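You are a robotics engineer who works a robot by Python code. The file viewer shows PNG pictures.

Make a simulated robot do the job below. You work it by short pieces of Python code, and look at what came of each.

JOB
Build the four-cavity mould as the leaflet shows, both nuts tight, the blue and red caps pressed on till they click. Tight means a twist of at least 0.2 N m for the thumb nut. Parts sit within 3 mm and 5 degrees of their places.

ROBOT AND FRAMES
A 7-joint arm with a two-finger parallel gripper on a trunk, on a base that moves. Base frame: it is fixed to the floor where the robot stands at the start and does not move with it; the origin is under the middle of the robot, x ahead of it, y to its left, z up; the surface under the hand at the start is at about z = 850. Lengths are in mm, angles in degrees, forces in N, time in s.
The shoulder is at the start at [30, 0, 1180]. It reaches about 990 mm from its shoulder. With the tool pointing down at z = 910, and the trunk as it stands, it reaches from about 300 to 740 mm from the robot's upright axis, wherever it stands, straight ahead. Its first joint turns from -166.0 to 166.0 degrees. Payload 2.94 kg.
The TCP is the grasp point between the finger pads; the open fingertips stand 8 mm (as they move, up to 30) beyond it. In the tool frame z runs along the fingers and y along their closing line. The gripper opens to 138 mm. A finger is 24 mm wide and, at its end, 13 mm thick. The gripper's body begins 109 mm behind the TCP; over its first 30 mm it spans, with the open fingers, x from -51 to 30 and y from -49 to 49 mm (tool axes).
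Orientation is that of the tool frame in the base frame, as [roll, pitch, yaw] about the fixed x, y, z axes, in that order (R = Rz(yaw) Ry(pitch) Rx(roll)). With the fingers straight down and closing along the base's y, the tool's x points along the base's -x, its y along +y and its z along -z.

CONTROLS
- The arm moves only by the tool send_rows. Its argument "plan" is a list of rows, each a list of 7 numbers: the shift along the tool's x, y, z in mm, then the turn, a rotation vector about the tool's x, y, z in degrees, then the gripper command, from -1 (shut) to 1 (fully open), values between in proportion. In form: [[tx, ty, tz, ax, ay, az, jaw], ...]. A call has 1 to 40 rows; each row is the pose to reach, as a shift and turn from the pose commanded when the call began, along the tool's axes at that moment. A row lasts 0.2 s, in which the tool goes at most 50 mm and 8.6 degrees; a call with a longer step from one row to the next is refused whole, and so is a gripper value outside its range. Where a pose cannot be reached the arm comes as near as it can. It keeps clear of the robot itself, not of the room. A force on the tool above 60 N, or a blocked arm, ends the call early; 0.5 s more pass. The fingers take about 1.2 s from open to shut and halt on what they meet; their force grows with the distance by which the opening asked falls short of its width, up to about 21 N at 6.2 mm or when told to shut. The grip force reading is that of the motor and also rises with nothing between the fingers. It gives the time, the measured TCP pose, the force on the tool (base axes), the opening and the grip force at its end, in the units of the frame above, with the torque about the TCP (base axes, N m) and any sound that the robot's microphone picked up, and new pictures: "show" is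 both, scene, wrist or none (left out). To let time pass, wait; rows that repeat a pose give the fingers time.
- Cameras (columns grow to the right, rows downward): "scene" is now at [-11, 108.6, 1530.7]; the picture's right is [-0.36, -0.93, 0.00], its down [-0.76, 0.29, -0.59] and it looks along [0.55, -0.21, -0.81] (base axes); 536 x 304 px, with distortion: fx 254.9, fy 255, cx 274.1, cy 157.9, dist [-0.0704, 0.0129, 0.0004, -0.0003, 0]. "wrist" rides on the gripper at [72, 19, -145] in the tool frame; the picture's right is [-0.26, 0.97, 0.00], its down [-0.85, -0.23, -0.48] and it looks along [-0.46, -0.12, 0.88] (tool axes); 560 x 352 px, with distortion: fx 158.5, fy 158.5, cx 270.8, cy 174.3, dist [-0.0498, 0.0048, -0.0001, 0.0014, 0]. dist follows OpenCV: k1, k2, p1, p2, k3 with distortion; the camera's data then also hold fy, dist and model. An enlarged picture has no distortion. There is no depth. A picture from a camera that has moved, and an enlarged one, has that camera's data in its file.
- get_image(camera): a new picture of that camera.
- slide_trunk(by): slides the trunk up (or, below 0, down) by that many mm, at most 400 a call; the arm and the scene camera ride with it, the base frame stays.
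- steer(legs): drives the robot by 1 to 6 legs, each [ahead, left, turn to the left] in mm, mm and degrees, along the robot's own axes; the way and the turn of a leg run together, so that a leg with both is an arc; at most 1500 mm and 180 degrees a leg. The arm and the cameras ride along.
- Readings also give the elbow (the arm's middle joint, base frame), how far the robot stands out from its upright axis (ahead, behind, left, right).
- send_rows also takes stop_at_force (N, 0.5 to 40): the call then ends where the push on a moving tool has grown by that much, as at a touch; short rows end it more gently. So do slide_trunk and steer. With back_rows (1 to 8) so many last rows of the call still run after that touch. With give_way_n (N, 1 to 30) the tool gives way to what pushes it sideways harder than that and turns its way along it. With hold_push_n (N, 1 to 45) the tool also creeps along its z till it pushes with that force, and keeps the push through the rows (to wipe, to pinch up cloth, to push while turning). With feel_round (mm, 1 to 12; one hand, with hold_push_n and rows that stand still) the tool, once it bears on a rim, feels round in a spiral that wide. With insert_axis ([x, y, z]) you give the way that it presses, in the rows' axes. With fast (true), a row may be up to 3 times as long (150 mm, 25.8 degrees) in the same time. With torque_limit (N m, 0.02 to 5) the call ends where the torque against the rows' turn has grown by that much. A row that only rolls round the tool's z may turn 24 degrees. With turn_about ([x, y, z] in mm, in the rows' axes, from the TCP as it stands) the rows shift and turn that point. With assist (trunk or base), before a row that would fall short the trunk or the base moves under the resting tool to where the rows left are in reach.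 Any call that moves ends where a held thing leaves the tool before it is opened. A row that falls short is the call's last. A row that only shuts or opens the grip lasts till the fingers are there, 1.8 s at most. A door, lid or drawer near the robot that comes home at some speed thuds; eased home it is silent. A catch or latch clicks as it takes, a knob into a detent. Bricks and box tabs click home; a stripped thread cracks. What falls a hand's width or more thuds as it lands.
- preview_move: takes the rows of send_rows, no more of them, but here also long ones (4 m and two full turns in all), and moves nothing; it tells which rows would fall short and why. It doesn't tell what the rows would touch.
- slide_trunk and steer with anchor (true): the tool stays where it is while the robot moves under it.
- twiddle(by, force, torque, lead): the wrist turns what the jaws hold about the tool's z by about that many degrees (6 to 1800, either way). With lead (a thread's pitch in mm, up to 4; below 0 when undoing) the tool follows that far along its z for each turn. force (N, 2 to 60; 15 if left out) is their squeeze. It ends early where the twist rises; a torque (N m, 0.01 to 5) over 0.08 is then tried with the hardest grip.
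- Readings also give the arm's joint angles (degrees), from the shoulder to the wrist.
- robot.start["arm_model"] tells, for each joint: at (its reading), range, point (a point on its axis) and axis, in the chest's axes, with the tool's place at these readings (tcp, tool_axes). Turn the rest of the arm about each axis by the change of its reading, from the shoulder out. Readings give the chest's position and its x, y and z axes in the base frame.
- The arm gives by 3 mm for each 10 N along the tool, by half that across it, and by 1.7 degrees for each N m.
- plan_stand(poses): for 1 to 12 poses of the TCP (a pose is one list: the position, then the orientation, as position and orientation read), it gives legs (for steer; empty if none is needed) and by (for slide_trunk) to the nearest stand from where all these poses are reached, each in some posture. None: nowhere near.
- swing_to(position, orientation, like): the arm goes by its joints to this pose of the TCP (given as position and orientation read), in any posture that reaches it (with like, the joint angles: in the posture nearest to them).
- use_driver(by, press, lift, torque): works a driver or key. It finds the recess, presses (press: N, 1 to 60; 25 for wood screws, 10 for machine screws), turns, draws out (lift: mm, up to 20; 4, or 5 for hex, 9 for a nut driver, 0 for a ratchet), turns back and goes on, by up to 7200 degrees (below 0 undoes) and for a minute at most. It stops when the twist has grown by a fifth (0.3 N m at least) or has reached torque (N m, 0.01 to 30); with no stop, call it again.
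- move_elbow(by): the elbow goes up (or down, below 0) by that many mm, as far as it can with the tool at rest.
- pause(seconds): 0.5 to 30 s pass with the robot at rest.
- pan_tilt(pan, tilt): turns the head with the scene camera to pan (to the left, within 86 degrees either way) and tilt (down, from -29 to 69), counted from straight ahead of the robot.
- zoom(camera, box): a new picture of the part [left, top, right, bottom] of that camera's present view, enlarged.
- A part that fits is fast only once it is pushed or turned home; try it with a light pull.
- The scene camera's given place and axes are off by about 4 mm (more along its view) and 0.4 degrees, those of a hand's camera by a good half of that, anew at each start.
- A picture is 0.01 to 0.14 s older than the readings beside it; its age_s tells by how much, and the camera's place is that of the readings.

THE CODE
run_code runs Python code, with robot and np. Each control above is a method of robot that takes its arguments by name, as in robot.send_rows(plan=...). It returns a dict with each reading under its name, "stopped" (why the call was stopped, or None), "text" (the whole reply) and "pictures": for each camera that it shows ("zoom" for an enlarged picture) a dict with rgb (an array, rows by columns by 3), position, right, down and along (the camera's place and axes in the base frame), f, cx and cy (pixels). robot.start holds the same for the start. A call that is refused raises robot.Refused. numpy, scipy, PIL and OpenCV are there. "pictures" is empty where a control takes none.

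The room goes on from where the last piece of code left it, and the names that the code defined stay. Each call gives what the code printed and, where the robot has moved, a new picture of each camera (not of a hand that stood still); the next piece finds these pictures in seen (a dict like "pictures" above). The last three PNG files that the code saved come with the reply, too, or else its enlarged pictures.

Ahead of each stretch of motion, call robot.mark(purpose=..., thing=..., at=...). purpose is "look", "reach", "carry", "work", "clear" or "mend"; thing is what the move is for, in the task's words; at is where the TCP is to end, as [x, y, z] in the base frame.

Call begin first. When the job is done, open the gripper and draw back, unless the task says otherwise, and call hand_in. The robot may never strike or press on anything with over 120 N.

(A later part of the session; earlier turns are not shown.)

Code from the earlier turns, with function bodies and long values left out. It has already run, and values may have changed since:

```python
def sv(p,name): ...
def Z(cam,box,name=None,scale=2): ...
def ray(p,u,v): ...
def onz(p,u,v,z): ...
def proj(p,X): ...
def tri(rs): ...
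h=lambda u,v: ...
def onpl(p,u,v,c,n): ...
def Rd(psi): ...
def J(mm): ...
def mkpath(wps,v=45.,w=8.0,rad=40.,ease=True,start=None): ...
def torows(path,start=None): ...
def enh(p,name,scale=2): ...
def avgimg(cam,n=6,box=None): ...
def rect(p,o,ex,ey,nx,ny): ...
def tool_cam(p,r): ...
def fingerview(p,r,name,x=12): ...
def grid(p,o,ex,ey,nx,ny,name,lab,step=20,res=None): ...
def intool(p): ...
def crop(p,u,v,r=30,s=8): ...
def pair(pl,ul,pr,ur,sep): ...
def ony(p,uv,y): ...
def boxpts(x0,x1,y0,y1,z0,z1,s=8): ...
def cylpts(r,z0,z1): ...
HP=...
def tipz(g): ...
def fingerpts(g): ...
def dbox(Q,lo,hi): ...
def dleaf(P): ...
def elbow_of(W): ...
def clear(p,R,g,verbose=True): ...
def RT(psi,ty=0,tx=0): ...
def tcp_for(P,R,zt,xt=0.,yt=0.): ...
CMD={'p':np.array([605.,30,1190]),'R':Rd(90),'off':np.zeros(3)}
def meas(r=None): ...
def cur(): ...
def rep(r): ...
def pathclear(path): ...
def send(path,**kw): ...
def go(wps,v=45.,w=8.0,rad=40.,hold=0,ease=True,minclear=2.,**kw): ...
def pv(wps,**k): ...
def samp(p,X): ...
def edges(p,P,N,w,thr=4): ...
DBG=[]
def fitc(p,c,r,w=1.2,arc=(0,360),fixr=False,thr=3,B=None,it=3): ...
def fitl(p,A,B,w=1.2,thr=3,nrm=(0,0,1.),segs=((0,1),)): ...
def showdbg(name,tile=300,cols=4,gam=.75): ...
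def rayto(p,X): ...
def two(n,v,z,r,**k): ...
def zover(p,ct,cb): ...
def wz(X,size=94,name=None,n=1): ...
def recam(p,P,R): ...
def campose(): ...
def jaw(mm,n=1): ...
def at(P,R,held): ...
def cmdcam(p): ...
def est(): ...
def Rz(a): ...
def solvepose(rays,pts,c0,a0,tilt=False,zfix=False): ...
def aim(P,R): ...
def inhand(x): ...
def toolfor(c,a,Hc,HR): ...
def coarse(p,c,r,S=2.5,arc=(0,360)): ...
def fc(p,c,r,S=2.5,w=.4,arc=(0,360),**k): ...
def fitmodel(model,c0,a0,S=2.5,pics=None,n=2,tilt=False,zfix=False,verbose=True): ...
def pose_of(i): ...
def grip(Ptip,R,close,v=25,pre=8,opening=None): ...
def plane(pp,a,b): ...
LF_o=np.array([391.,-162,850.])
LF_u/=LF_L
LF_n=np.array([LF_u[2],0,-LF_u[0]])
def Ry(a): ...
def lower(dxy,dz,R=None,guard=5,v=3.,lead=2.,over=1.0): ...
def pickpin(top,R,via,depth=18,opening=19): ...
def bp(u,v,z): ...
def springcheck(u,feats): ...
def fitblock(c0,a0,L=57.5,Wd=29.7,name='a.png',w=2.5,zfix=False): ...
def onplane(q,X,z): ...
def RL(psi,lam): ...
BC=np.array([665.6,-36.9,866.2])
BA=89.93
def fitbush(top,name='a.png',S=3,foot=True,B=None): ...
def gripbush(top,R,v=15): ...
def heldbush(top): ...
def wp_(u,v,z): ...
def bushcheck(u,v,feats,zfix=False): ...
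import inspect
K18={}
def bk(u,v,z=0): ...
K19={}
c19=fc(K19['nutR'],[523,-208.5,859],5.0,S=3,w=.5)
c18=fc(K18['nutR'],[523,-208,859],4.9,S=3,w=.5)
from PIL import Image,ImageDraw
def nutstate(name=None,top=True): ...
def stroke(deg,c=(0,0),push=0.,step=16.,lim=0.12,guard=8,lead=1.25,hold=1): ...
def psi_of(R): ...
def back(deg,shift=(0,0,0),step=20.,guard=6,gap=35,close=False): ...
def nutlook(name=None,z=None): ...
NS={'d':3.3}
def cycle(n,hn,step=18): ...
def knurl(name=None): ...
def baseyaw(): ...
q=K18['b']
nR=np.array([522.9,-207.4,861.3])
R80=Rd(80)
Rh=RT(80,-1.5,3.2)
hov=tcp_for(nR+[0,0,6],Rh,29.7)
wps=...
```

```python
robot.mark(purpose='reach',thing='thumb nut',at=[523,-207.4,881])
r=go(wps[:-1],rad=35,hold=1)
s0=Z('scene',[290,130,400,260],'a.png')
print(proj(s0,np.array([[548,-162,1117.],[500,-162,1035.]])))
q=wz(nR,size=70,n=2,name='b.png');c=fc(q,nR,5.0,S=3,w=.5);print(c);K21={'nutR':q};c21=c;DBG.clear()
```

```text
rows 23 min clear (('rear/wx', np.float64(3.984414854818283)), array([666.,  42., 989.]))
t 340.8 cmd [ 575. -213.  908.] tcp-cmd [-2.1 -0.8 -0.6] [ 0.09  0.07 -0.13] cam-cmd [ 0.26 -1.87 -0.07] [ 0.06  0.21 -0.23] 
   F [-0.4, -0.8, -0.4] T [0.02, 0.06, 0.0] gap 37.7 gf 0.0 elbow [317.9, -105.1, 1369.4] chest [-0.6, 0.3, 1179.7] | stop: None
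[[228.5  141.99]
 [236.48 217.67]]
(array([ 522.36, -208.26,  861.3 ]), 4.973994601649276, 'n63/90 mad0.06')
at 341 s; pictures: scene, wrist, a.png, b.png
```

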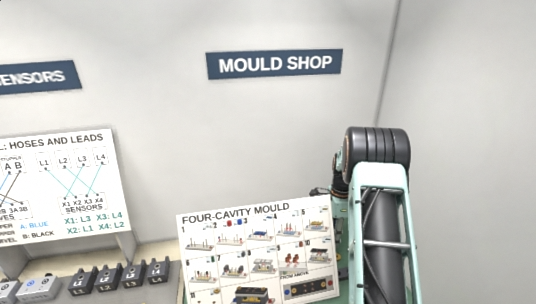

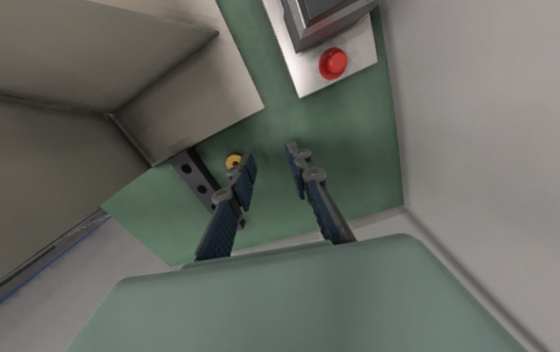

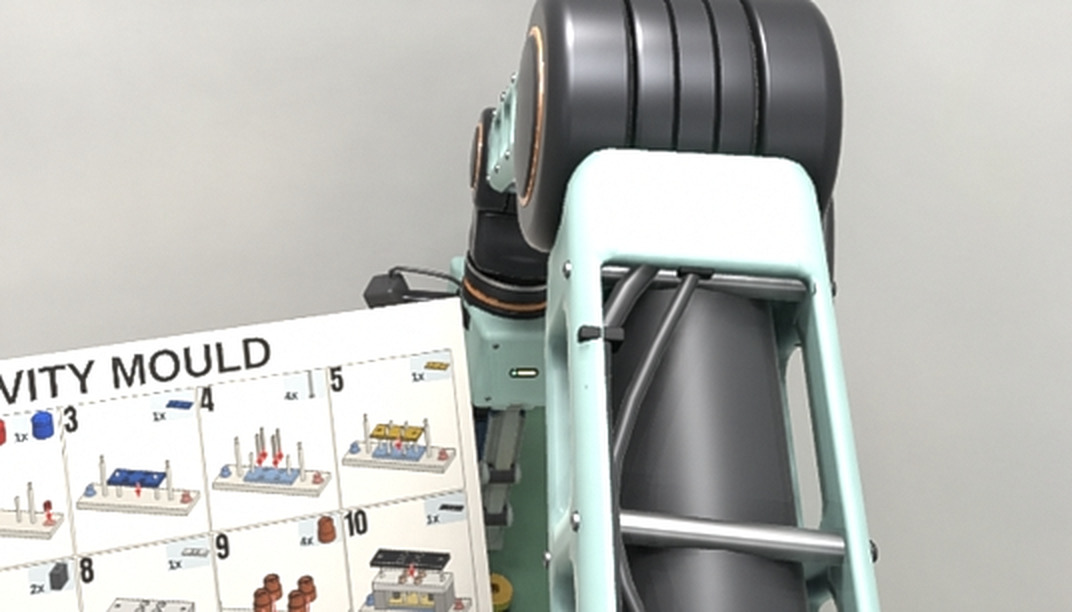

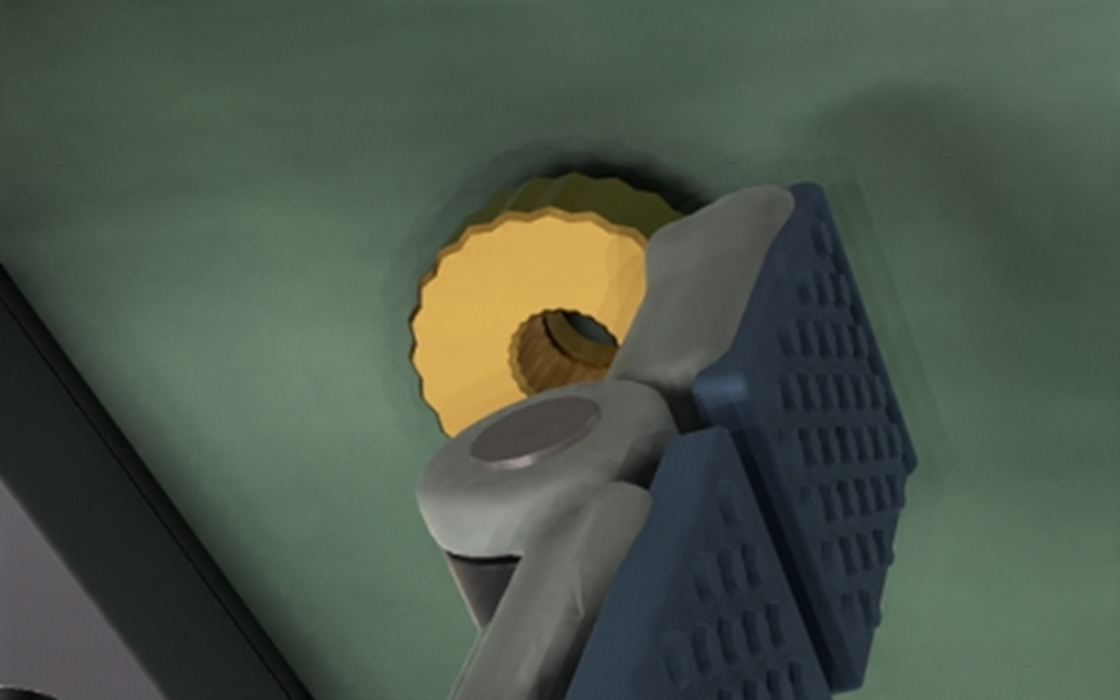

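```python
q=cmdcam(Z('wrist',[0,40,200,200]))
im=Image.fromarray(q['rgb']);sc=2;im=im.resize((im.width*2,im.height*2),Image.LANCZOS);d=ImageDraw.Draw(im)
for back_,col in((0,'red'),(6,'yellow')):
    for t in np.arange(0,300,10.):
        X=LF_o+LF_u*t+LF_n*back_;u,v=proj(q,X)[0]*sc
        if abs(u)<3000 and abs(v)<3000: d.ellipse([u-2,v-2,u+2,v+2],fill=col)
for t in np.arange(0,300,10.):
    X=LF_o+LF_u*t+[0,-5,0];u,v=proj(q,X)[0]*sc
    if abs(u)<3000 and abs(v)<3000: d.ellipse([u-1,v-1,u+1,v+1],fill='cyan')
im.save('a.png')
```

```text
at 341 s; pictures: a.png
```

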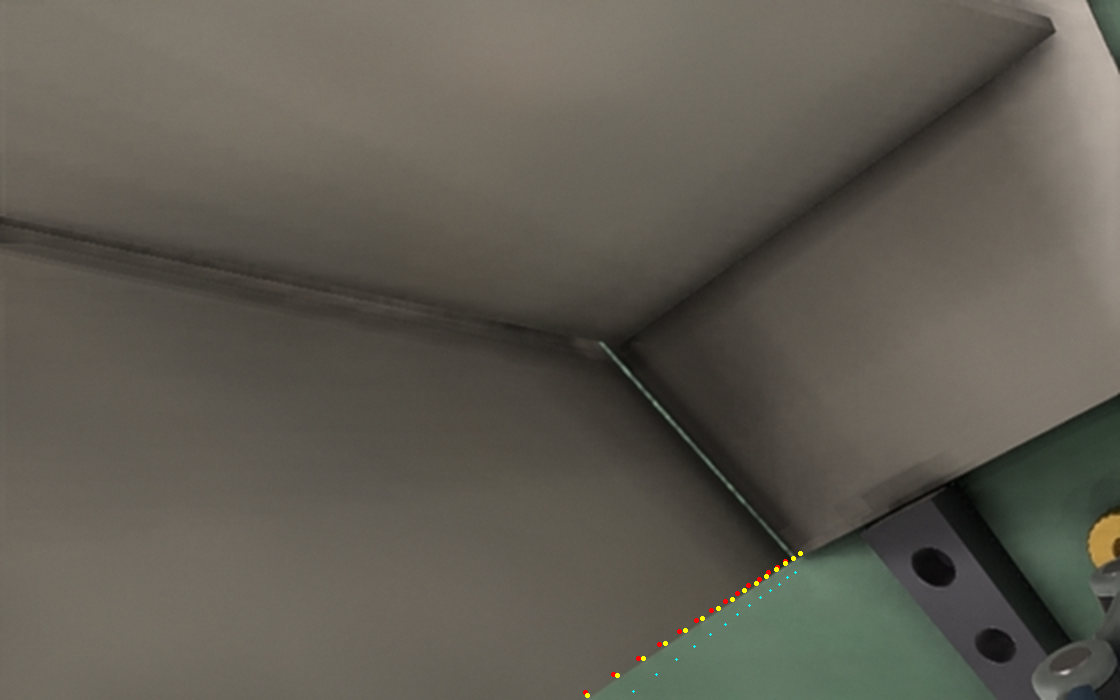

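```python
nR=np.array([522.6,-207.9,861.3]);hov=tcp_for(nR+[0.8,0.5,5],Rh,29.7)
r=go([(hov,Rh,None,12)],hold=1,stop_at_force=4)
P,R=est();q=wz(nR,size=70,n=3,name='a.png');c=fc(q,nR,5.0,S=3,w=.5);print(c,R.T@(c[0]-P));DBG.clear()
print(tri([rayto(q,c[0]),rayto(K19['nutR'],c19[0]),rayto(K21['nutR'],c21[0])]))
```

```text
rows 8 min clear (('body/leaf', np.float64(9.968086574954178)), array([ 525., -208.,  896.]))
t 343.4 cmd [ 525.06 -208.18  895.94] tcp-cmd [-0.96 -1.32 -0.74] [-0.    0.09 -0.13] cam-cmd [-1.06 -1.96 -0.65] [ 0.09  0.06 -0.17] 
   F [0.1, 0.1, 0.8] T [0.01, -0.03, -0.02] gap 37.7 gf 0.1 elbow [297.7, -106.1, 1396.2] chest [-0.8, 0.4, 1179.7] | stop: None
(array([ 522.63, -208.07,  861.3 ]), 4.983488171018893, 'n90/90 mad0.04') [ 0.91  0.37 34.01]
(array([ 522.85, -207.82,  862.35]), [0.1, 0.05, 0.13])
at 343 s; pictures: scene, wrist, a.png
```

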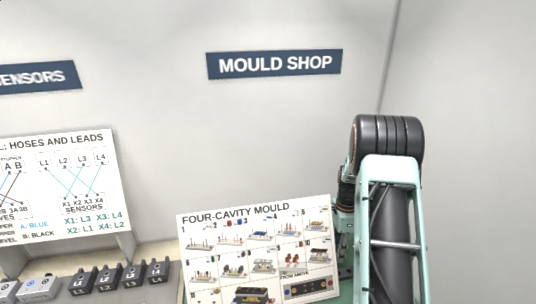

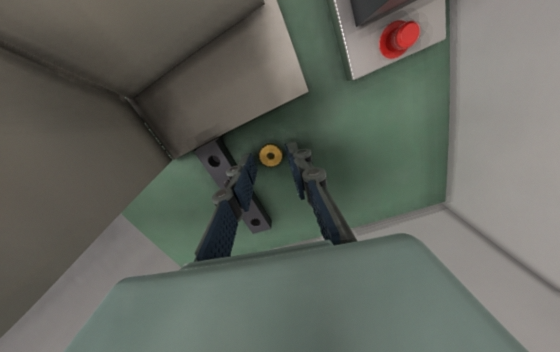

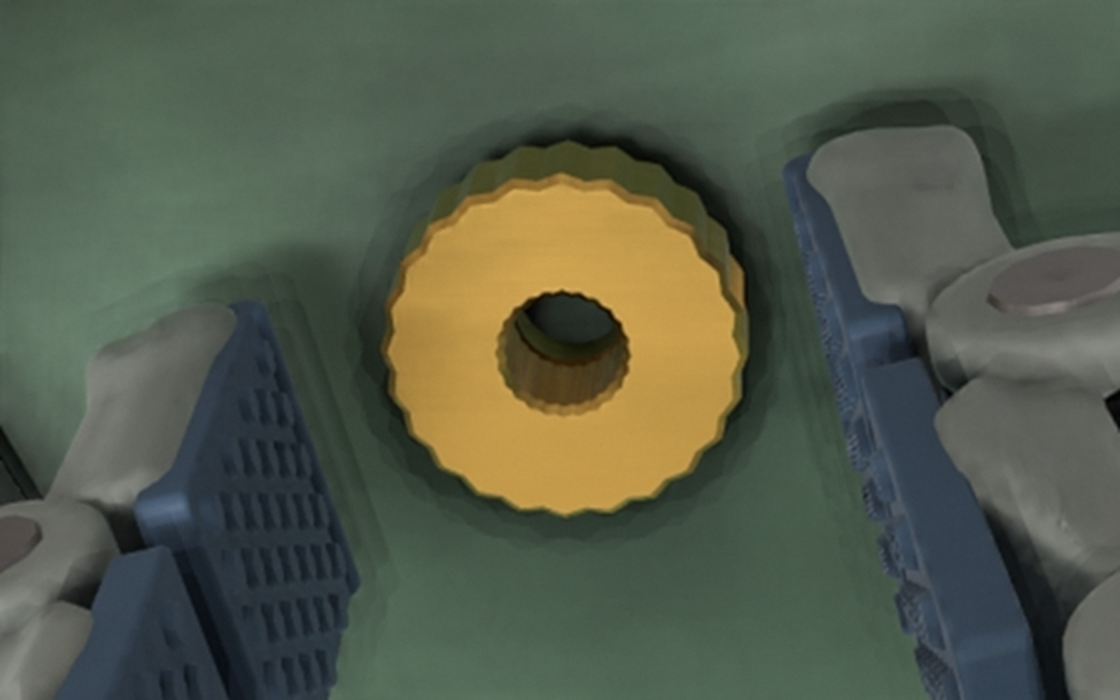

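```python
nR=np.array([522.65,-208.05,861.3])
tg,Rt=aim(tcp_for(nR-[0,0,10.0],R80,29.7),R80);tg+=[-0.3,-0.4,0];print(tg)
r=go([(tg,Rt,None,4)],w=1.,hold=1,stop_at_force=4)
P,R=est();q=wz(nR,size=70,n=3);c=fc(q,nR,5.0,S=3,w=.5);h=R.T@(c[0]-P);print(c,h);DBG.clear()
if r['stopped'] is None and abs(h[0])<1.8:
    r=jaw(18)
    P,R=est();q=wz(nR,size=70,n=3,name='a.png');c=fc(q,nR,5.0,S=3,w=.5);Hn=R.T@(c[0]-P);print(c,Hn);DBG.clear()
```

```text
[ 523.36 -206.81  881.7 ]
rows 7 min clear (('wrist/leaf', np.float64(4.801159871374978)), array([ 523., -207.,  882.]))
t 345.1 cmd [ 523.36 -206.81  881.7 ] tcp-cmd [-1.26 -1.19  0.3 ] [-0.18 -0.09 -0.25] cam-cmd [-0.35 -1.34  0.15] [-0.18  0.01 -0.42] 
   F [-0.1, 0.7, 0.6] T [0.0, -0.04, 0.02] gap 37.7 gf 0.1 elbow [293.8, -105.5, 1399.5] chest [-0.7, -0.2, 1177.8] | stop: None
(array([ 522.83, -208.77,  861.3 ]), 5.002100316919459, 'n90/90 mad0.05') [-0.56  0.34 20.63]
t 346.2 cmd [ 523.36 -206.81  881.7 ] tcp-cmd [-0.06 -0.49 -1.4 ] [-0.16  0.01 -0.25] cam-cmd [-0.51 -0.27 -2.02] [-0.21 -0.   -0.51] 
   F [0.1, -0.1, 0.1] T [-0.04, 0.04, -0.02] gap 26.0 gf 20.4 elbow [291.7, -108.2, 1403.0] chest [-0.6, -0.2, 1177.8] | stop: None
    mean force: [-0.33, 0.14, -0.12]
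(array([ 523.21, -207.5 ,  861.3 ]), 4.9859453930648305, 'n90/90 mad0.05') [-0.21  0.15 18.69]
at 346 s; pictures: scene, wrist, a.png
```

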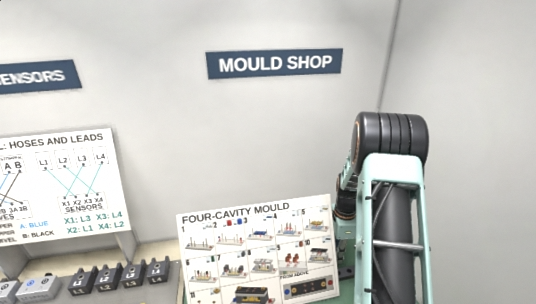

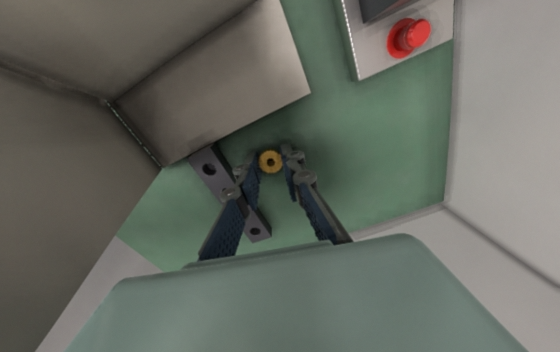

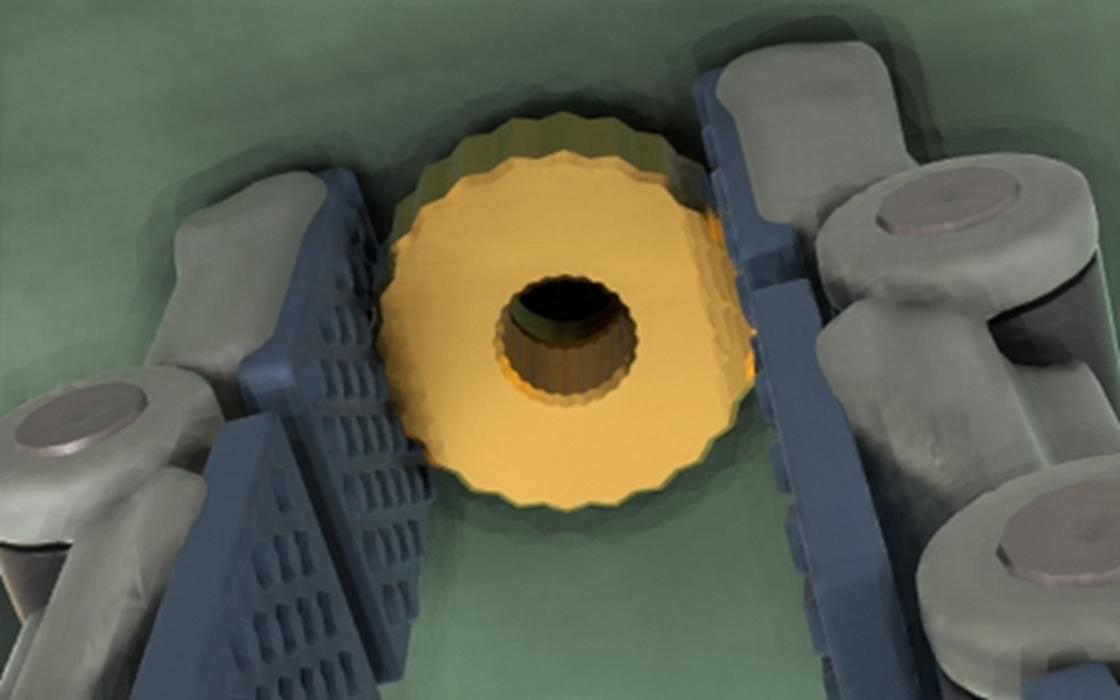

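```python
Hn=np.array([-0.4,0.1,19.2]);Hnb=Hn+[0,0,13];HP['held']=boxpts(-14,14,-14,14,19,33)
pR=bp(-79,0,98.7);R265=Rd(265);tg=at(pR+[0,0,4.5],R265,Hnb)
p0=CMD['p']
wps=[(p0+[4,-1.5,4],None,None,5),(p0+[22,-5,12],None,None,14),(np.array([580,-216,915.]),R80,None,32),(np.array([615,-214,1010.]),Rd(120),None,40),(np.array([640,-160,1045.]),Rd(215),None,40),(tg+[-2,-2,26],R265,None,25),(tg,R265,None,12)]
pv(wps,rad=30)
robot.mark(purpose='carry',thing='thumb nut',at=[665.5,-116,989])
r=go(wps,rad=30,hold=2)
P,R=est();nt=P+R@Hn
q=wz(nt,size=70,n=3);c=fc(q,nt,5.0,S=2,w=.5);print(c,R.T@(c[0]-P));DBG.clear()
q=wz(nt+[0,0,-15],size=160,name='b.png')
```

```text
(('wrist/leaf', np.float64(5.102846410638762)), array([ 524., -207.,  883.]))
32 would fall short: row 29, 30, 31, 32 (row 29: joint 7 at its end (1 is at the shoulder); short by 1.0 mm and 62.0 degrees; another posture of the arm reaches the last pose; with assist the robot looks for a place from which the rows are in reach)
rows 34 min clear (('wrist/leaf', np.float64(5.102846410638762)), array([ 524., -207.,  883.]))
t 353.2 cmd [ 665.57 -116.31 1001.6 ] tcp-cmd [-1.57  0.21 -0.4 ] [-0.29  0.13 -0.3 ] cam-cmd [-0.79 -0.49 -0.92] [-0.32  0.07 -0.37] 
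   F [-0.7, 0.6, -1.2] T [0.02, -0.01, 0.01] gap 26.0 gf 20.6 elbow [321.0, -122.8, 1351.9] chest [0.8, -0.6, 1178.9] | stop: None
    mean force: [0.04, -0.23, -0.11]
(array([ 664.27, -116.17,  981.74]), 4.987165882373958, 'n90/90 mad0.05') [-0.37  0.12 19.2 ]
at 353 s; pictures: scene, wrist, b.png
```

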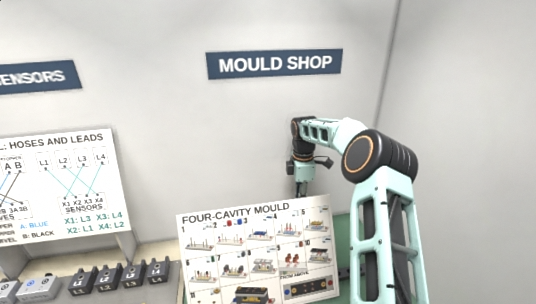

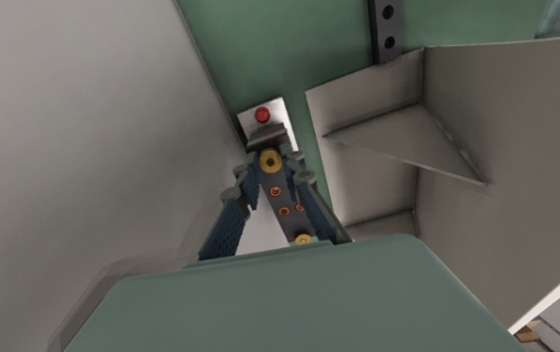

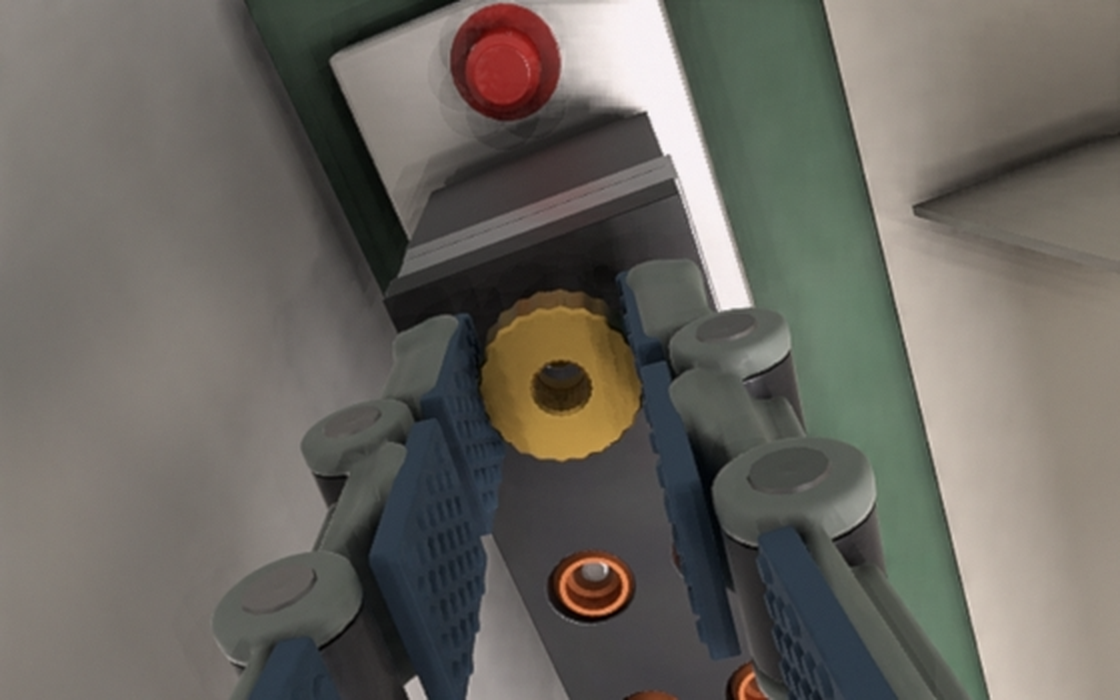

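```python
print(r['joint angles'],r['stopped'])
REFr=[(-116,0,17.5,6.2),(-116,0,0,13.4,dict(arc=(170,370),fixr=True)),(79,0,98.7,3.0,dict(S=2.))]
x1,_,_=fitmodel(REFr,BC,BA,S=2.5);pp=x1[:3]+Rz(x1[3])@[-79,0,98.7];print('post',pp)
x2,_,_=fitmodel(REFr[:2]+[(-20,-14,84,6.15,dict(w=.5)),(20,-14,84,6.15,dict(w=.5))],BC,BA,S=2);print('post',x2[:3]+Rz(x2[3])@[-79,0,98.7])
q=wz(nt,size=40,n=3,name='b.png');print(fc(q,pp,3.0,S=1.,w=.4,arc=(50,130),fixr=True))
showdbg('a.png');DBG.clear()
```

```text
[26.4, 56.8, 34.5, 58.8, -30.1, 72.2, -80.5] None
   (-116, 0, 17.5) [ 664.89 -152.93  883.7 ] 6.34 n76/90 mad0.03
   (-116, 0, 0) [ 664.94 -153.12  866.2 ] 13.4 n50/50 mad0.03
   (79, 0, 98.7) [665.32  42.14 964.9 ] 3.0 n90/90 mad0.02
 pose [665.14 -37.04 866.35  89.88  -0.    -0.  ] res 0.1
post [ 664.98 -116.04  965.05]
   (-116, 0, 17.5) [ 664.89 -152.94  883.7 ] 6.34 n75/90 mad0.03
   (-116, 0, 0) [ 664.94 -153.12  866.2 ] 13.4 n50/50 mad0.03
   (-20, -14, 84) [678.87 -57.46 950.2 ] 6.14 n90/90 mad0.02
   (20, -14, 84) [679.37 -16.75 950.2 ] 6.14 n90/90 mad0.02
 pose [665.14 -37.09 866.29  89.86   0.    -0.  ] res 0.4
post [ 664.95 -116.09  964.99]
(array([ 662.68, -116.52,  965.05]), 3.0, 'n11/20 mad0.05')
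at 353 s; pictures: b.png, a.png
```

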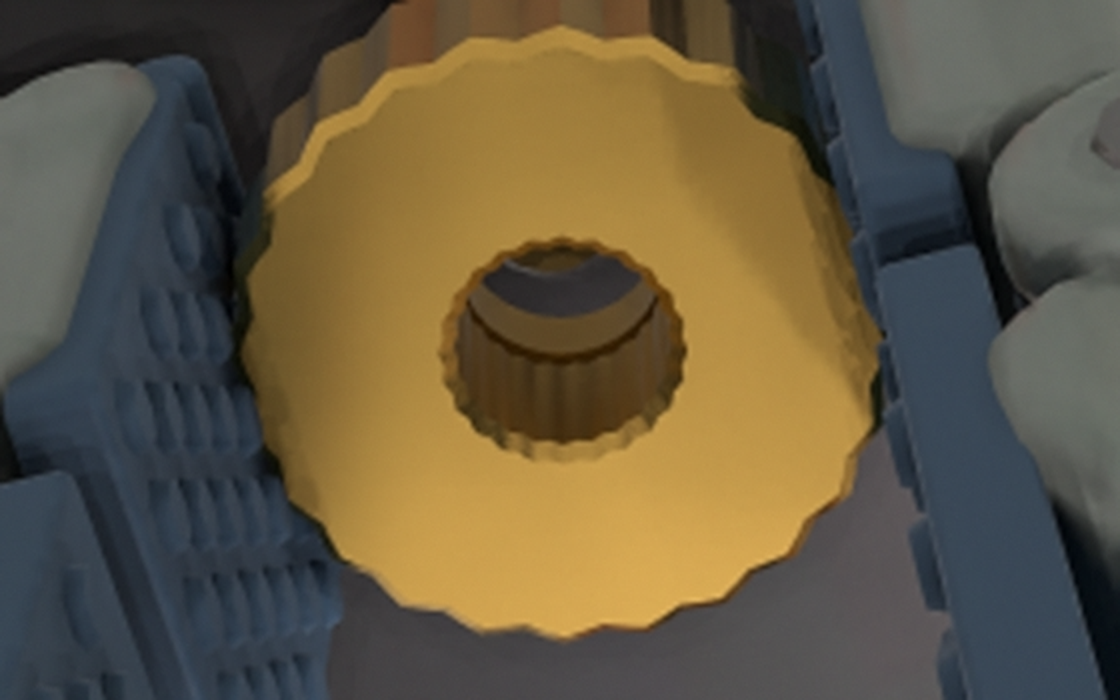

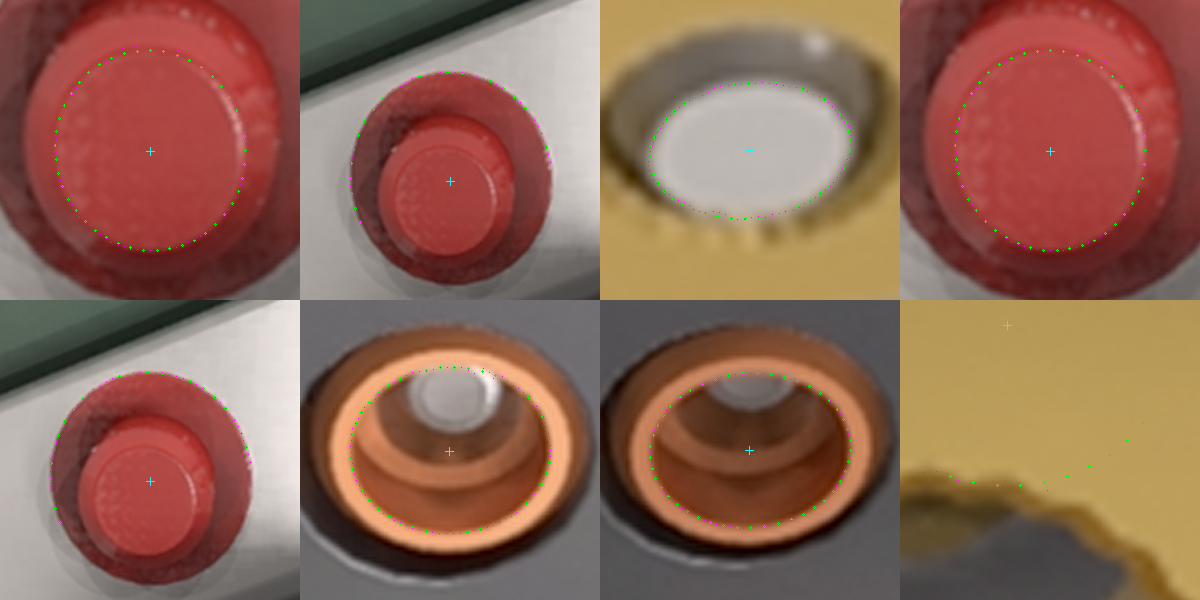

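```python
P0=CMD['p']+[0.5,0.15,0]
r=go([(P0-[0,0,2],None,None,2.),(P0-[0,0,15.5],None,None,1.5)],ease=False,rad=0,hold=2,stop_at_force=3)
NS['d']=4.6;hn=nutlook('b.png')
```

```text
rows 13 min clear (('body/wx', np.float64(9.91639127924168)), array([ 666., -116.,  998.]))
t 356.1 cmd [ 666.78 -116.18  989.03] tcp-cmd [-1.28 -0.42 -0.73] [-0.19  0.12 -0.3 ] cam-cmd [-1.08  0.14 -0.58] [-0.33  0.12 -0.41] 
   F [0.7, 0.1, 0.9] T [0.0, 0.04, 0.02] gap 24.7 gf 19.6 elbow [325.3, -124.1, 1347.7] chest [0.8, -0.6, 1178.9] | stop: stopped in row 12: the force on the tool changed by as much as was asked; the commanded pose now lies on the row's line, as far along as the tool got
    stopped in row 12: the force on the tool changed by as much as was asked; the commanded pose now lies on the row's line, as far along as the tool got
nut [ 665.57 -115.71  969.18] 5.001 n88/90 mad0.05 in tool [-0.69  0.05 19.2 ] by size [-0.68  0.05 19.17] | post under top 4.62 n38/38 mad0.01
at 356 s; pictures: scene, wrist, b.png
```

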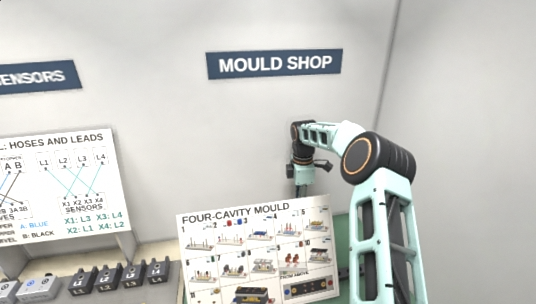

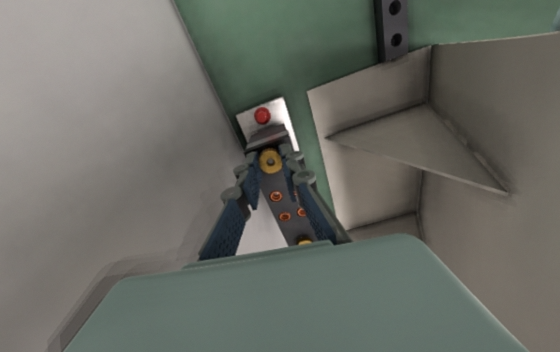

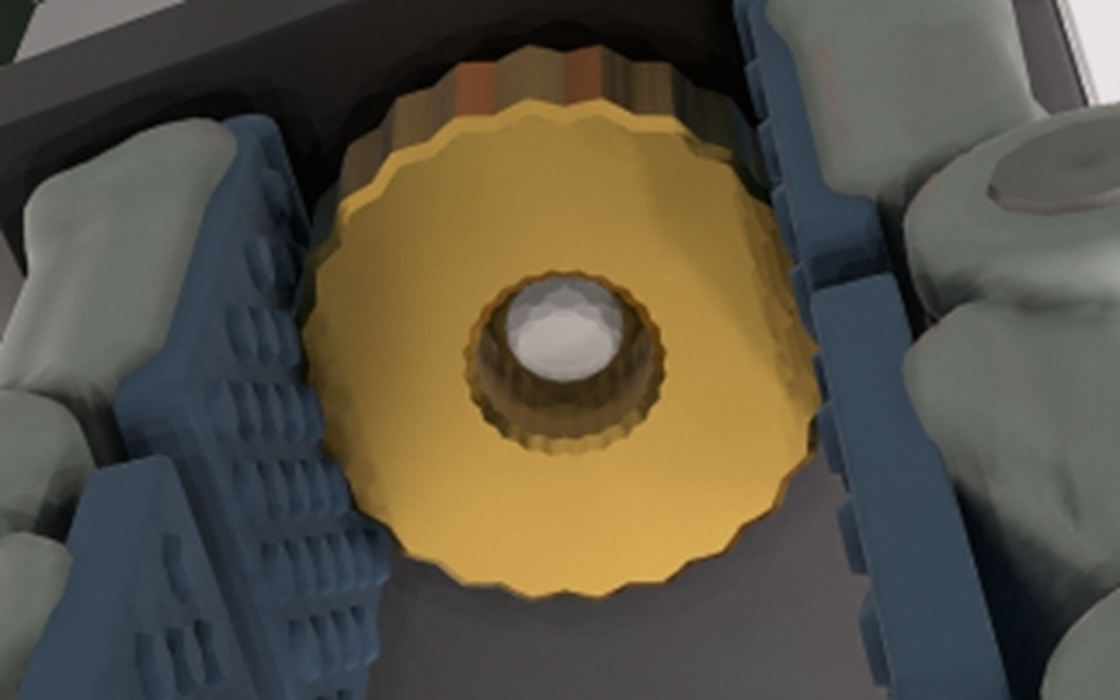

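```python
HP.pop('held',None)
for psi in(90,120,150,195,210,240): print(psi,end=' ');clear(est()[0]-[0,0,5],Rd(psi),35)
robot.mark(purpose='work',thing='thumb nut',at=[665.5,-116,984])
r=stroke(175,c=(-0.5,0.),push=0.8,step=14,lim=0.12,guard=8)
hn=nutlook('b.png')
```

```text
90 [('body/wx', 12.9), ('fing/wx', 17.9), ('cam/wx', 20.0), ('wrist/wx', 21.9)]
120 [('body/wx', 4.0), ('rear/wx', 14.3), ('fing/wx', 16.3), ('wrist/wx', 21.9)]
150 [('rear/wx', 4.4), ('body/wx', 10.6), ('wrist/wx', 21.9), ('fing/wx', 26.9)]
195 [('rear/wx', 5.2), ('body/wx', 19.3), ('wrist/wx', 21.9), ('cam/leaf', 22.6)]
210 [('rear/wx', 4.4), ('body/wx', 10.6), ('wrist/wx', 21.9), ('cam/leaf', 24.8)]
240 [('body/wx', 4.0), ('rear/wx', 14.3), ('fing/wx', 16.3), ('wrist/wx', 21.9)]
t 359.1 cmd [ 666.82 -115.18  987.63] tcp-cmd [-1.42 -0.82 -0.33] [-0.1  0.1 -0.4] cam-cmd [-0.38 -0.91 -0.2 ] [ 0.02  0.15 -0.46] 
   F [1.3, 0.0, 2.9] T [-0.05, 0.02, 0.04] gap 24.7 gf 19.1 elbow [334.5, -56.1, 1364.1] chest [0.6, -0.6, 1179.4] | stop: None
   turned 175 psi 90.00000000000001 q [10.3, 53.8, 0.1, 59.0, -0.2, 67.3, 80.2]
nut [ 665.9  -116.82  968.16] 4.996 n83/90 mad0.06 in tool [-0.76  0.03 19.2 ] by size [-0.81  0.01 19.32] | post under top 3.98 n38/38 mad0.01
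at 359 s; pictures: scene, wrist, b.png
```

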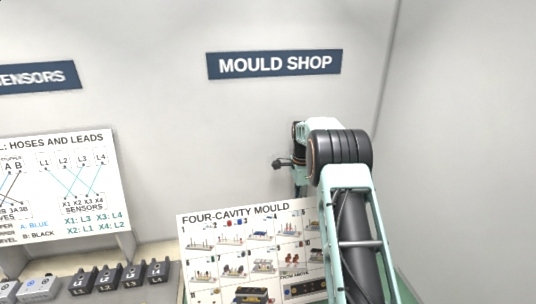

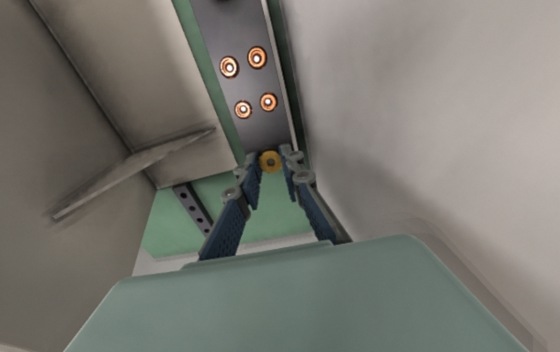

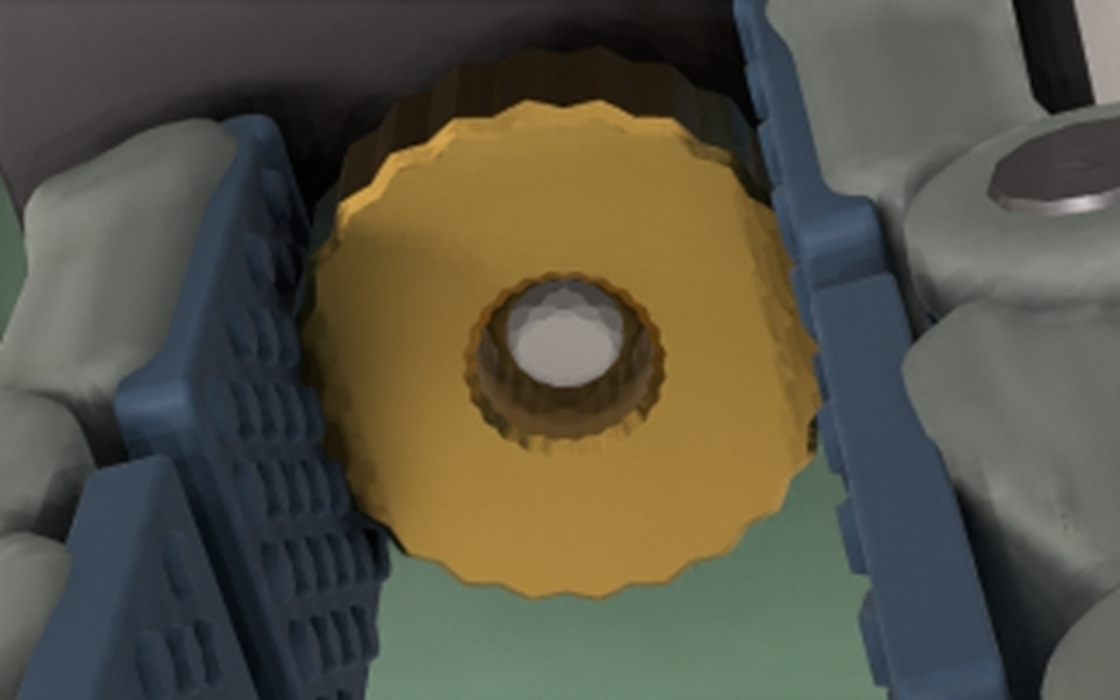

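```python
def cycle(n,hn,step=18,up=0.3):
    for k in range(n):
        r=back(175,shift=(0.4*np.clip(hn[0],-1,1),0,-(up if k==0 else .3)),step=22,guard=8)
        if r['stopped']: return r,hn
        h0=nutlook()
        if np.hypot(*h0[:2])>1.6: print('off centre');return r,h0
        jaw(18)
        r=stroke(175,c=(0.4*h0[0],0.),push=0.2,step=step,lim=0.12,guard=10)
        hn=nutlook()
        if r['stopped']: return r,hn
    return r,hn
r,hn=cycle(6,hn,step=18,up=1.0)
q=wz(est()[0]-[0,0,20],size=70,name='b.png')
```

```text
t 361.9 cmd [ 666.82 -115.48  988.63] tcp-cmd [-1.42 -0.22 -1.43] [-0. -0. -0.] cam-cmd [-1.32  0.02 -1.4 ] [-0.11 -0.14 -0.12] 
   F [0.2, 0.5, -0.4] T [0.02, -0.01, -0.02] gap 35.1 gf 0.1 elbow [322.4, -124.0, 1347.0] chest [0.8, -0.7, 1178.6] | stop: None
   psi 265.0 q [26.3, 57.7, 34.1, 59.3, -30.1, 70.8, -80.6]
nut [ 665.44 -115.61  968.01] 5.005 n89/90 mad0.05 in tool [ 0.02  0.04 19.2 ] by size [ 0.08  0.06 19.05] | post under top 4.01 n38/38 mad0.01
t 363.1 cmd [ 666.82 -115.48  988.63] tcp-cmd [-1.42 -0.22 -1.43] [-0. -0. -0.] cam-cmd [-1.31  0.05 -1.38] [-0.1  -0.15 -0.12] 
   F [-0.2, -1.1, 0.4] T [-0.03, -0.01, 0.01] gap 25.2 gf 19.8 elbow [322.4, -124.0, 1347.0] chest [0.8, -0.6, 1178.6] | stop: None
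    mean force: [0.3, -0.08, 0.01]
t 365.5 cmd [ 666.82 -115.5   987.82] tcp-cmd [-2.52 -0.4  -1.92] [-0.4  0.2 -0.4] cam-cmd [-2.3  -1.04 -0.6 ] [-0.31  0.36 -0.44] 
   F [-0.7, 1.2, -0.3] T [0.09, -0.04, 0.03] gap 25.2 gf 19.8 elbow [336.2, -54.3, 1363.8] chest [0.8, -0.6, 1179.2] | stop: None
   turned 175 psi 90.00000000000001 q [10.0, 54.0, -0.4, 58.8, 0.0, 67.5, 80.1]
nut [ 664.32 -116.6   967.36] 4.962 n81/90 mad0.08 in tool [-0.27 -0.   19.2 ] by size [-0.8  -0.15 20.43] | post under top 3.47 n38/38 mad0.01
t 367.9 cmd [ 666.82 -115.6   988.12] tcp-cmd [-2.32 -0.5  -1.92] [-0.1   0.01  0.1 ] cam-cmd [-0.55  0.36 -0.97] [-0.11  0.06 -0.09] 
   F [-0.2, 0.5, -0.7] T [-0.01, 0.02, -0.01] gap 35.1 gf 0.0 elbow [323.6, -122.2, 1346.7] chest [0.9, -0.6, 1179.0] | stop: None
   psi 265.0 q [26.0, 57.6, 33.3, 59.2, -29.6, 70.6, -81.0]
nut [ 664.97 -115.56  967.47] 4.999 n90/90 mad0.05 in tool [-0.11  0.42 19.2 ] by size [-0.12  0.42 19.24] | post under top 3.38 n38/38 mad0.01
t 368.6 cmd [ 666.82 -115.6   988.12] tcp-cmd [-2.62 -0.5  -2.12] [-0.09  0.11 -0.4 ] cam-cmd [-1.76 -0.02 -1.53] [-0.13  0.11 -0.36] 
   F [-0.5, -0.4, 0.3] T [0.01, 0.0, 0.03] gap 26.0 gf 14.4 elbow [323.6, -122.2, 1346.7] chest [0.8, -0.6, 1179.0] | stop: None
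    mean force: [-0.46, -0.11, -0.17]
t 370.9 cmd [ 666.83 -115.52  987.31] tcp-cmd [-1.33 -2.58 -1.41] [-0.2  0.4 -0.3] cam-cmd [-1.42 -1.23 -0.6 ] [-0.14  0.38 -0.35] 
   F [-0.7, -1.2, 0.2] T [-0.03, 0.01, 0.01] gap 25.2 gf 19.5 elbow [337.3, -54.4, 1361.9] chest [0.8, -0.6, 1178.6] | stop: None
   turned 175 psi 90.00000000000001 q [9.7, 54.0, -1.2, 58.9, 0.9, 67.4, 79.5]
nut [ 665.32 -117.42  967.11] 4.985 n75/90 mad0.06 in tool [ 0.06 -0.   19.2 ] by size [-0.15 -0.06 19.68] | post under top 2.76 n38/38 mad0.01
t 373.6 cmd [ 666.83 -115.49  987.61] tcp-cmd [-1.03 -2.11 -1.71] [-0.18  0.22 -0.1 ] cam-cmd [-1.33 -0.5  -1.8 ] [-0.19  0.12 -0.17] 
   F [-0.3, 0.4, 0.6] T [0.0, -0.01, 0.01] gap 35.2 gf 0.0 elbow [326.0, -121.5, 1346.9] chest [0.8, -0.7, 1179.2] | stop: None
   psi 265.0 q [26.2, 58.0, 34.1, 59.0, -30.4, 70.9, -80.4]
nut [ 665.13 -116.84  966.66] 5.004 n87/90 mad0.05 in tool [ 0.02  0.46 19.2 ] by size [ 0.07  0.47 19.08] | post under top 2.76 n38/38 mad0.02
t 374.9 cmd [ 666.83 -115.49  987.61] tcp-cmd [-0.83  0.29 -0.61] [-0.17  0.32 -0.1 ] cam-cmd [-1.65 -0.3  -1.84] [-0.2   0.19 -0.12] 
   F [0.0, 0.1, 0.9] T [0.01, -0.02, 0.01] gap 25.9 gf 20.6 elbow [326.0, -121.5, 1346.9] chest [0.8, -0.6, 1179.2] | stop: None
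    mean force: [-0.51, 0.22, 0.08]
t 377.3 cmd [ 666.83 -115.51  986.8 ] tcp-cmd [-2.23 -1.39 -1.2 ] [-0.4  0.2 -0.5] cam-cmd [-1.61 -1.52 -0.89] [-0.24  0.32 -0.54] 
   F [-0.6, -2.7, 0.1] T [-0.03, -0.05, 0.03] gap 25.2 gf 18.8 elbow [335.8, -54.4, 1363.3] chest [0.4, -1.0, 1179.1] | stop: None
   turned 175 psi 90.0 q [10.1, 54.0, -0.3, 59.1, -0.1, 67.0, 80.3]
nut [ 664.79 -116.99  966.56] 4.993 n78/90 mad0.06 in tool [ 0.08 -0.02 19.2 ] by size [-0.02 -0.05 19.42] | post under top 2.11 n38/38 mad0.01
t 379.9 cmd [ 666.83 -115.48  987.1 ] tcp-cmd [-1.43 -0.02 -1.6 ] [-0.27  0.33 -0.4 ] cam-cmd [-0.51  0.16 -0.64] [-0.29  0.2  -0.35] 
   F [0.0, -0.2, -0.4] T [-0.01, 0.02, -0.02] gap 35.2 gf 0.0 elbow [328.9, -121.5, 1344.3] chest [0.6, -0.7, 1178.6] | stop: None
   psi 265.0 q [25.7, 57.9, 33.1, 58.9, -29.6, 70.8, -80.6]
nut [ 665.44 -115.95  966.78] 4.991 n88/90 mad0.05 in tool [ 0.48  0.29 19.2 ] by size [ 0.36  0.26 19.49] | post under top 2.16 n38/38 mad0.01
t 380.6 cmd [ 666.83 -115.48  987.1 ] tcp-cmd [-1.73 -0.02 -1.7 ] [-0.26  0.43 -0.4 ] cam-cmd [-0.78  0.15 -0.76] [-0.29  0.23 -0.36] 
   F [-0.8, -0.8, 1.0] T [0.02, 0.01, 0.06] gap 26.0 gf 14.2 elbow [328.9, -121.5, 1344.3] chest [0.5, -0.8, 1178.6] | stop: None
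    mean force: [-0.21, 0.13, -0.11]
t 383.0 cmd [ 666.81 -115.86  986.3 ] tcp-cmd [-1.11 -0.54 -1.5 ] [ 0.1  0.2 -0.2] cam-cmd [ 0.32 -1.12 -1.74] [ 0.1   0.25 -0.2 ] 
   F [-0.4, 0.4, 0.2] T [0.06, -0.02, -0.02] gap 25.2 gf 19.3 elbow [337.1, -58.3, 1361.7] chest [0.4, -0.9, 1178.9] | stop: None
   turned 175 psi 90.0 q [10.7, 54.1, 0.8, 59.0, -0.7, 67.1, 80.2]
nut [ 666.34 -116.5   965.48] 4.984 n77/90 mad0.06 in tool [ 0.16 -0.   19.2 ] by size [-0.06 -0.06 19.71] | post under top 1.52 n38/38 mad0.01
t 385.7 cmd [ 666.81 -115.8   986.6 ] tcp-cmd [-1.41 -0.4  -0.7 ] [-0.37  0.34 -0.4 ] cam-cmd [-1.2  -0.06 -1.71] [-0.42  0.26 -0.39] 
   F [0.0, 1.0, 0.2] T [-0.04, -0.01, -0.01] gap 35.3 gf 0.0 elbow [325.7, -121.6, 1345.1] chest [0.4, -0.8, 1178.9] | stop: None
   psi 265.0 q [26.1, 58.1, 34.0, 58.9, -30.5, 71.1, -80.1]
nut [ 665.32 -116.05  966.19] 4.97 n85/90 mad0.05 in tool [-0.1   0.09 19.2 ] by size [-0.52 -0.02 20.16] | post under top 1.54 n38/38 mad0.02
t 386.2 cmd [ 666.81 -115.8   986.6 ] tcp-cmd [-1.21 -0.5  -0.8 ] [-0.37  0.34 -0.4 ] cam-cmd [-1.16 -0.16 -1.83] [-0.43  0.26 -0.34] 
   F [1.1, 0.0, 0.4] T [0.03, -0.01, 0.02] gap 25.9 gf 14.2 elbow [325.7, -121.6, 1345.1] chest [0.5, -0.8, 1178.9] | stop: None
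    mean force: [0.0, -0.06, 0.13]
t 388.8 cmd [ 666.81 -115.72  985.79] tcp-cmd [-1.11 -1.08 -1.99] [-0.1  0.3 -0.3] cam-cmd [-1.63 -0.29 -0.93] [-0.09  0.44 -0.32] 
   F [0.5, 1.3, 0.4] T [0.15, 0.0, 0.01] gap 24.9 gf 18.9 elbow [336.7, -55.0, 1365.9] chest [0.6, -0.7, 1179.1] | stop: None
   turned 175 psi 90.0 q [10.2, 54.1, 0.0, 59.0, -0.2, 67.2, 80.0]
nut [ 665.36 -117.02  965.13] 4.971 n72/90 mad0.06 in tool [-0.59  0.04 19.2 ] by size [-1.   -0.07 20.14] | post under top 0.88 n38/38 mad0.01
t 391.4 cmd [ 666.81 -115.95  986.09] tcp-cmd [-1.51 -0.95 -0.59] [-0.48  0.24 -0.  ] cam-cmd [-1.89 -0.55 -1.23] [-0.45  0.22 -0.06] 
   F [0.0, 0.3, 0.2] T [-0.03, 0.02, 0.02] gap 35.5 gf 0.1 elbow [325.7, -122.6, 1348.1] chest [-0.2, -1.3, 1178.2] | stop: None
   psi 265.0 q [26.1, 58.0, 34.0, 59.2, -30.5, 70.9, -80.4]
nut [ 665.09 -116.67  965.98] 4.98 n90/90 mad0.05 in tool [-0.19 -0.04 19.2 ] by size [-0.47 -0.12 19.85] | post under top 0.9 n38/38 mad0.02
t 391.9 cmd [ 666.81 -115.95  986.09] tcp-cmd [-1.41 -0.95 -0.59] [-0.48  0.24 -0.  ] cam-cmd [-1.72 -0.53 -1.23] [-0.45  0.21 -0.01] 
   F [0.3, -0.9, 0.8] T [-0.01, 0.02, 0.02] gap 26.2 gf 13.8 elbow [325.7, -122.6, 1348.1] chest [-0.3, -1.2, 1178.2] | stop: None
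    mean force: [0.4, -0.25, -0.31]
t 394.4 cmd [ 666.82 -115.8   985.28] tcp-cmd [-1.72  1.1  -0.58] [ 0.   0.2 -0.3] cam-cmd [-0.88 -0.53 -1.13] [ 0.04  0.3  -0.47] 
   F [-0.3, 0.1, -0.4] T [-0.01, 0.01, 0.05] gap 25.2 gf 19.5 elbow [334.8, -57.7, 1361.3] chest [-0.3, -1.2, 1178.4] | stop: None
   turned 175 psi 90.0 q [10.6, 54.0, 0.5, 59.1, -0.5, 67.0, 80.3]
nut [ 665.49 -115.6   965.23] 4.968 n84/90 mad0.05 in tool [-0.09  0.06 19.2 ] by size [-0.54 -0.07 20.24] | post under top 0.18 n38/38 mad0.02
at 394 s; pictures: scene, wrist, b.png
```

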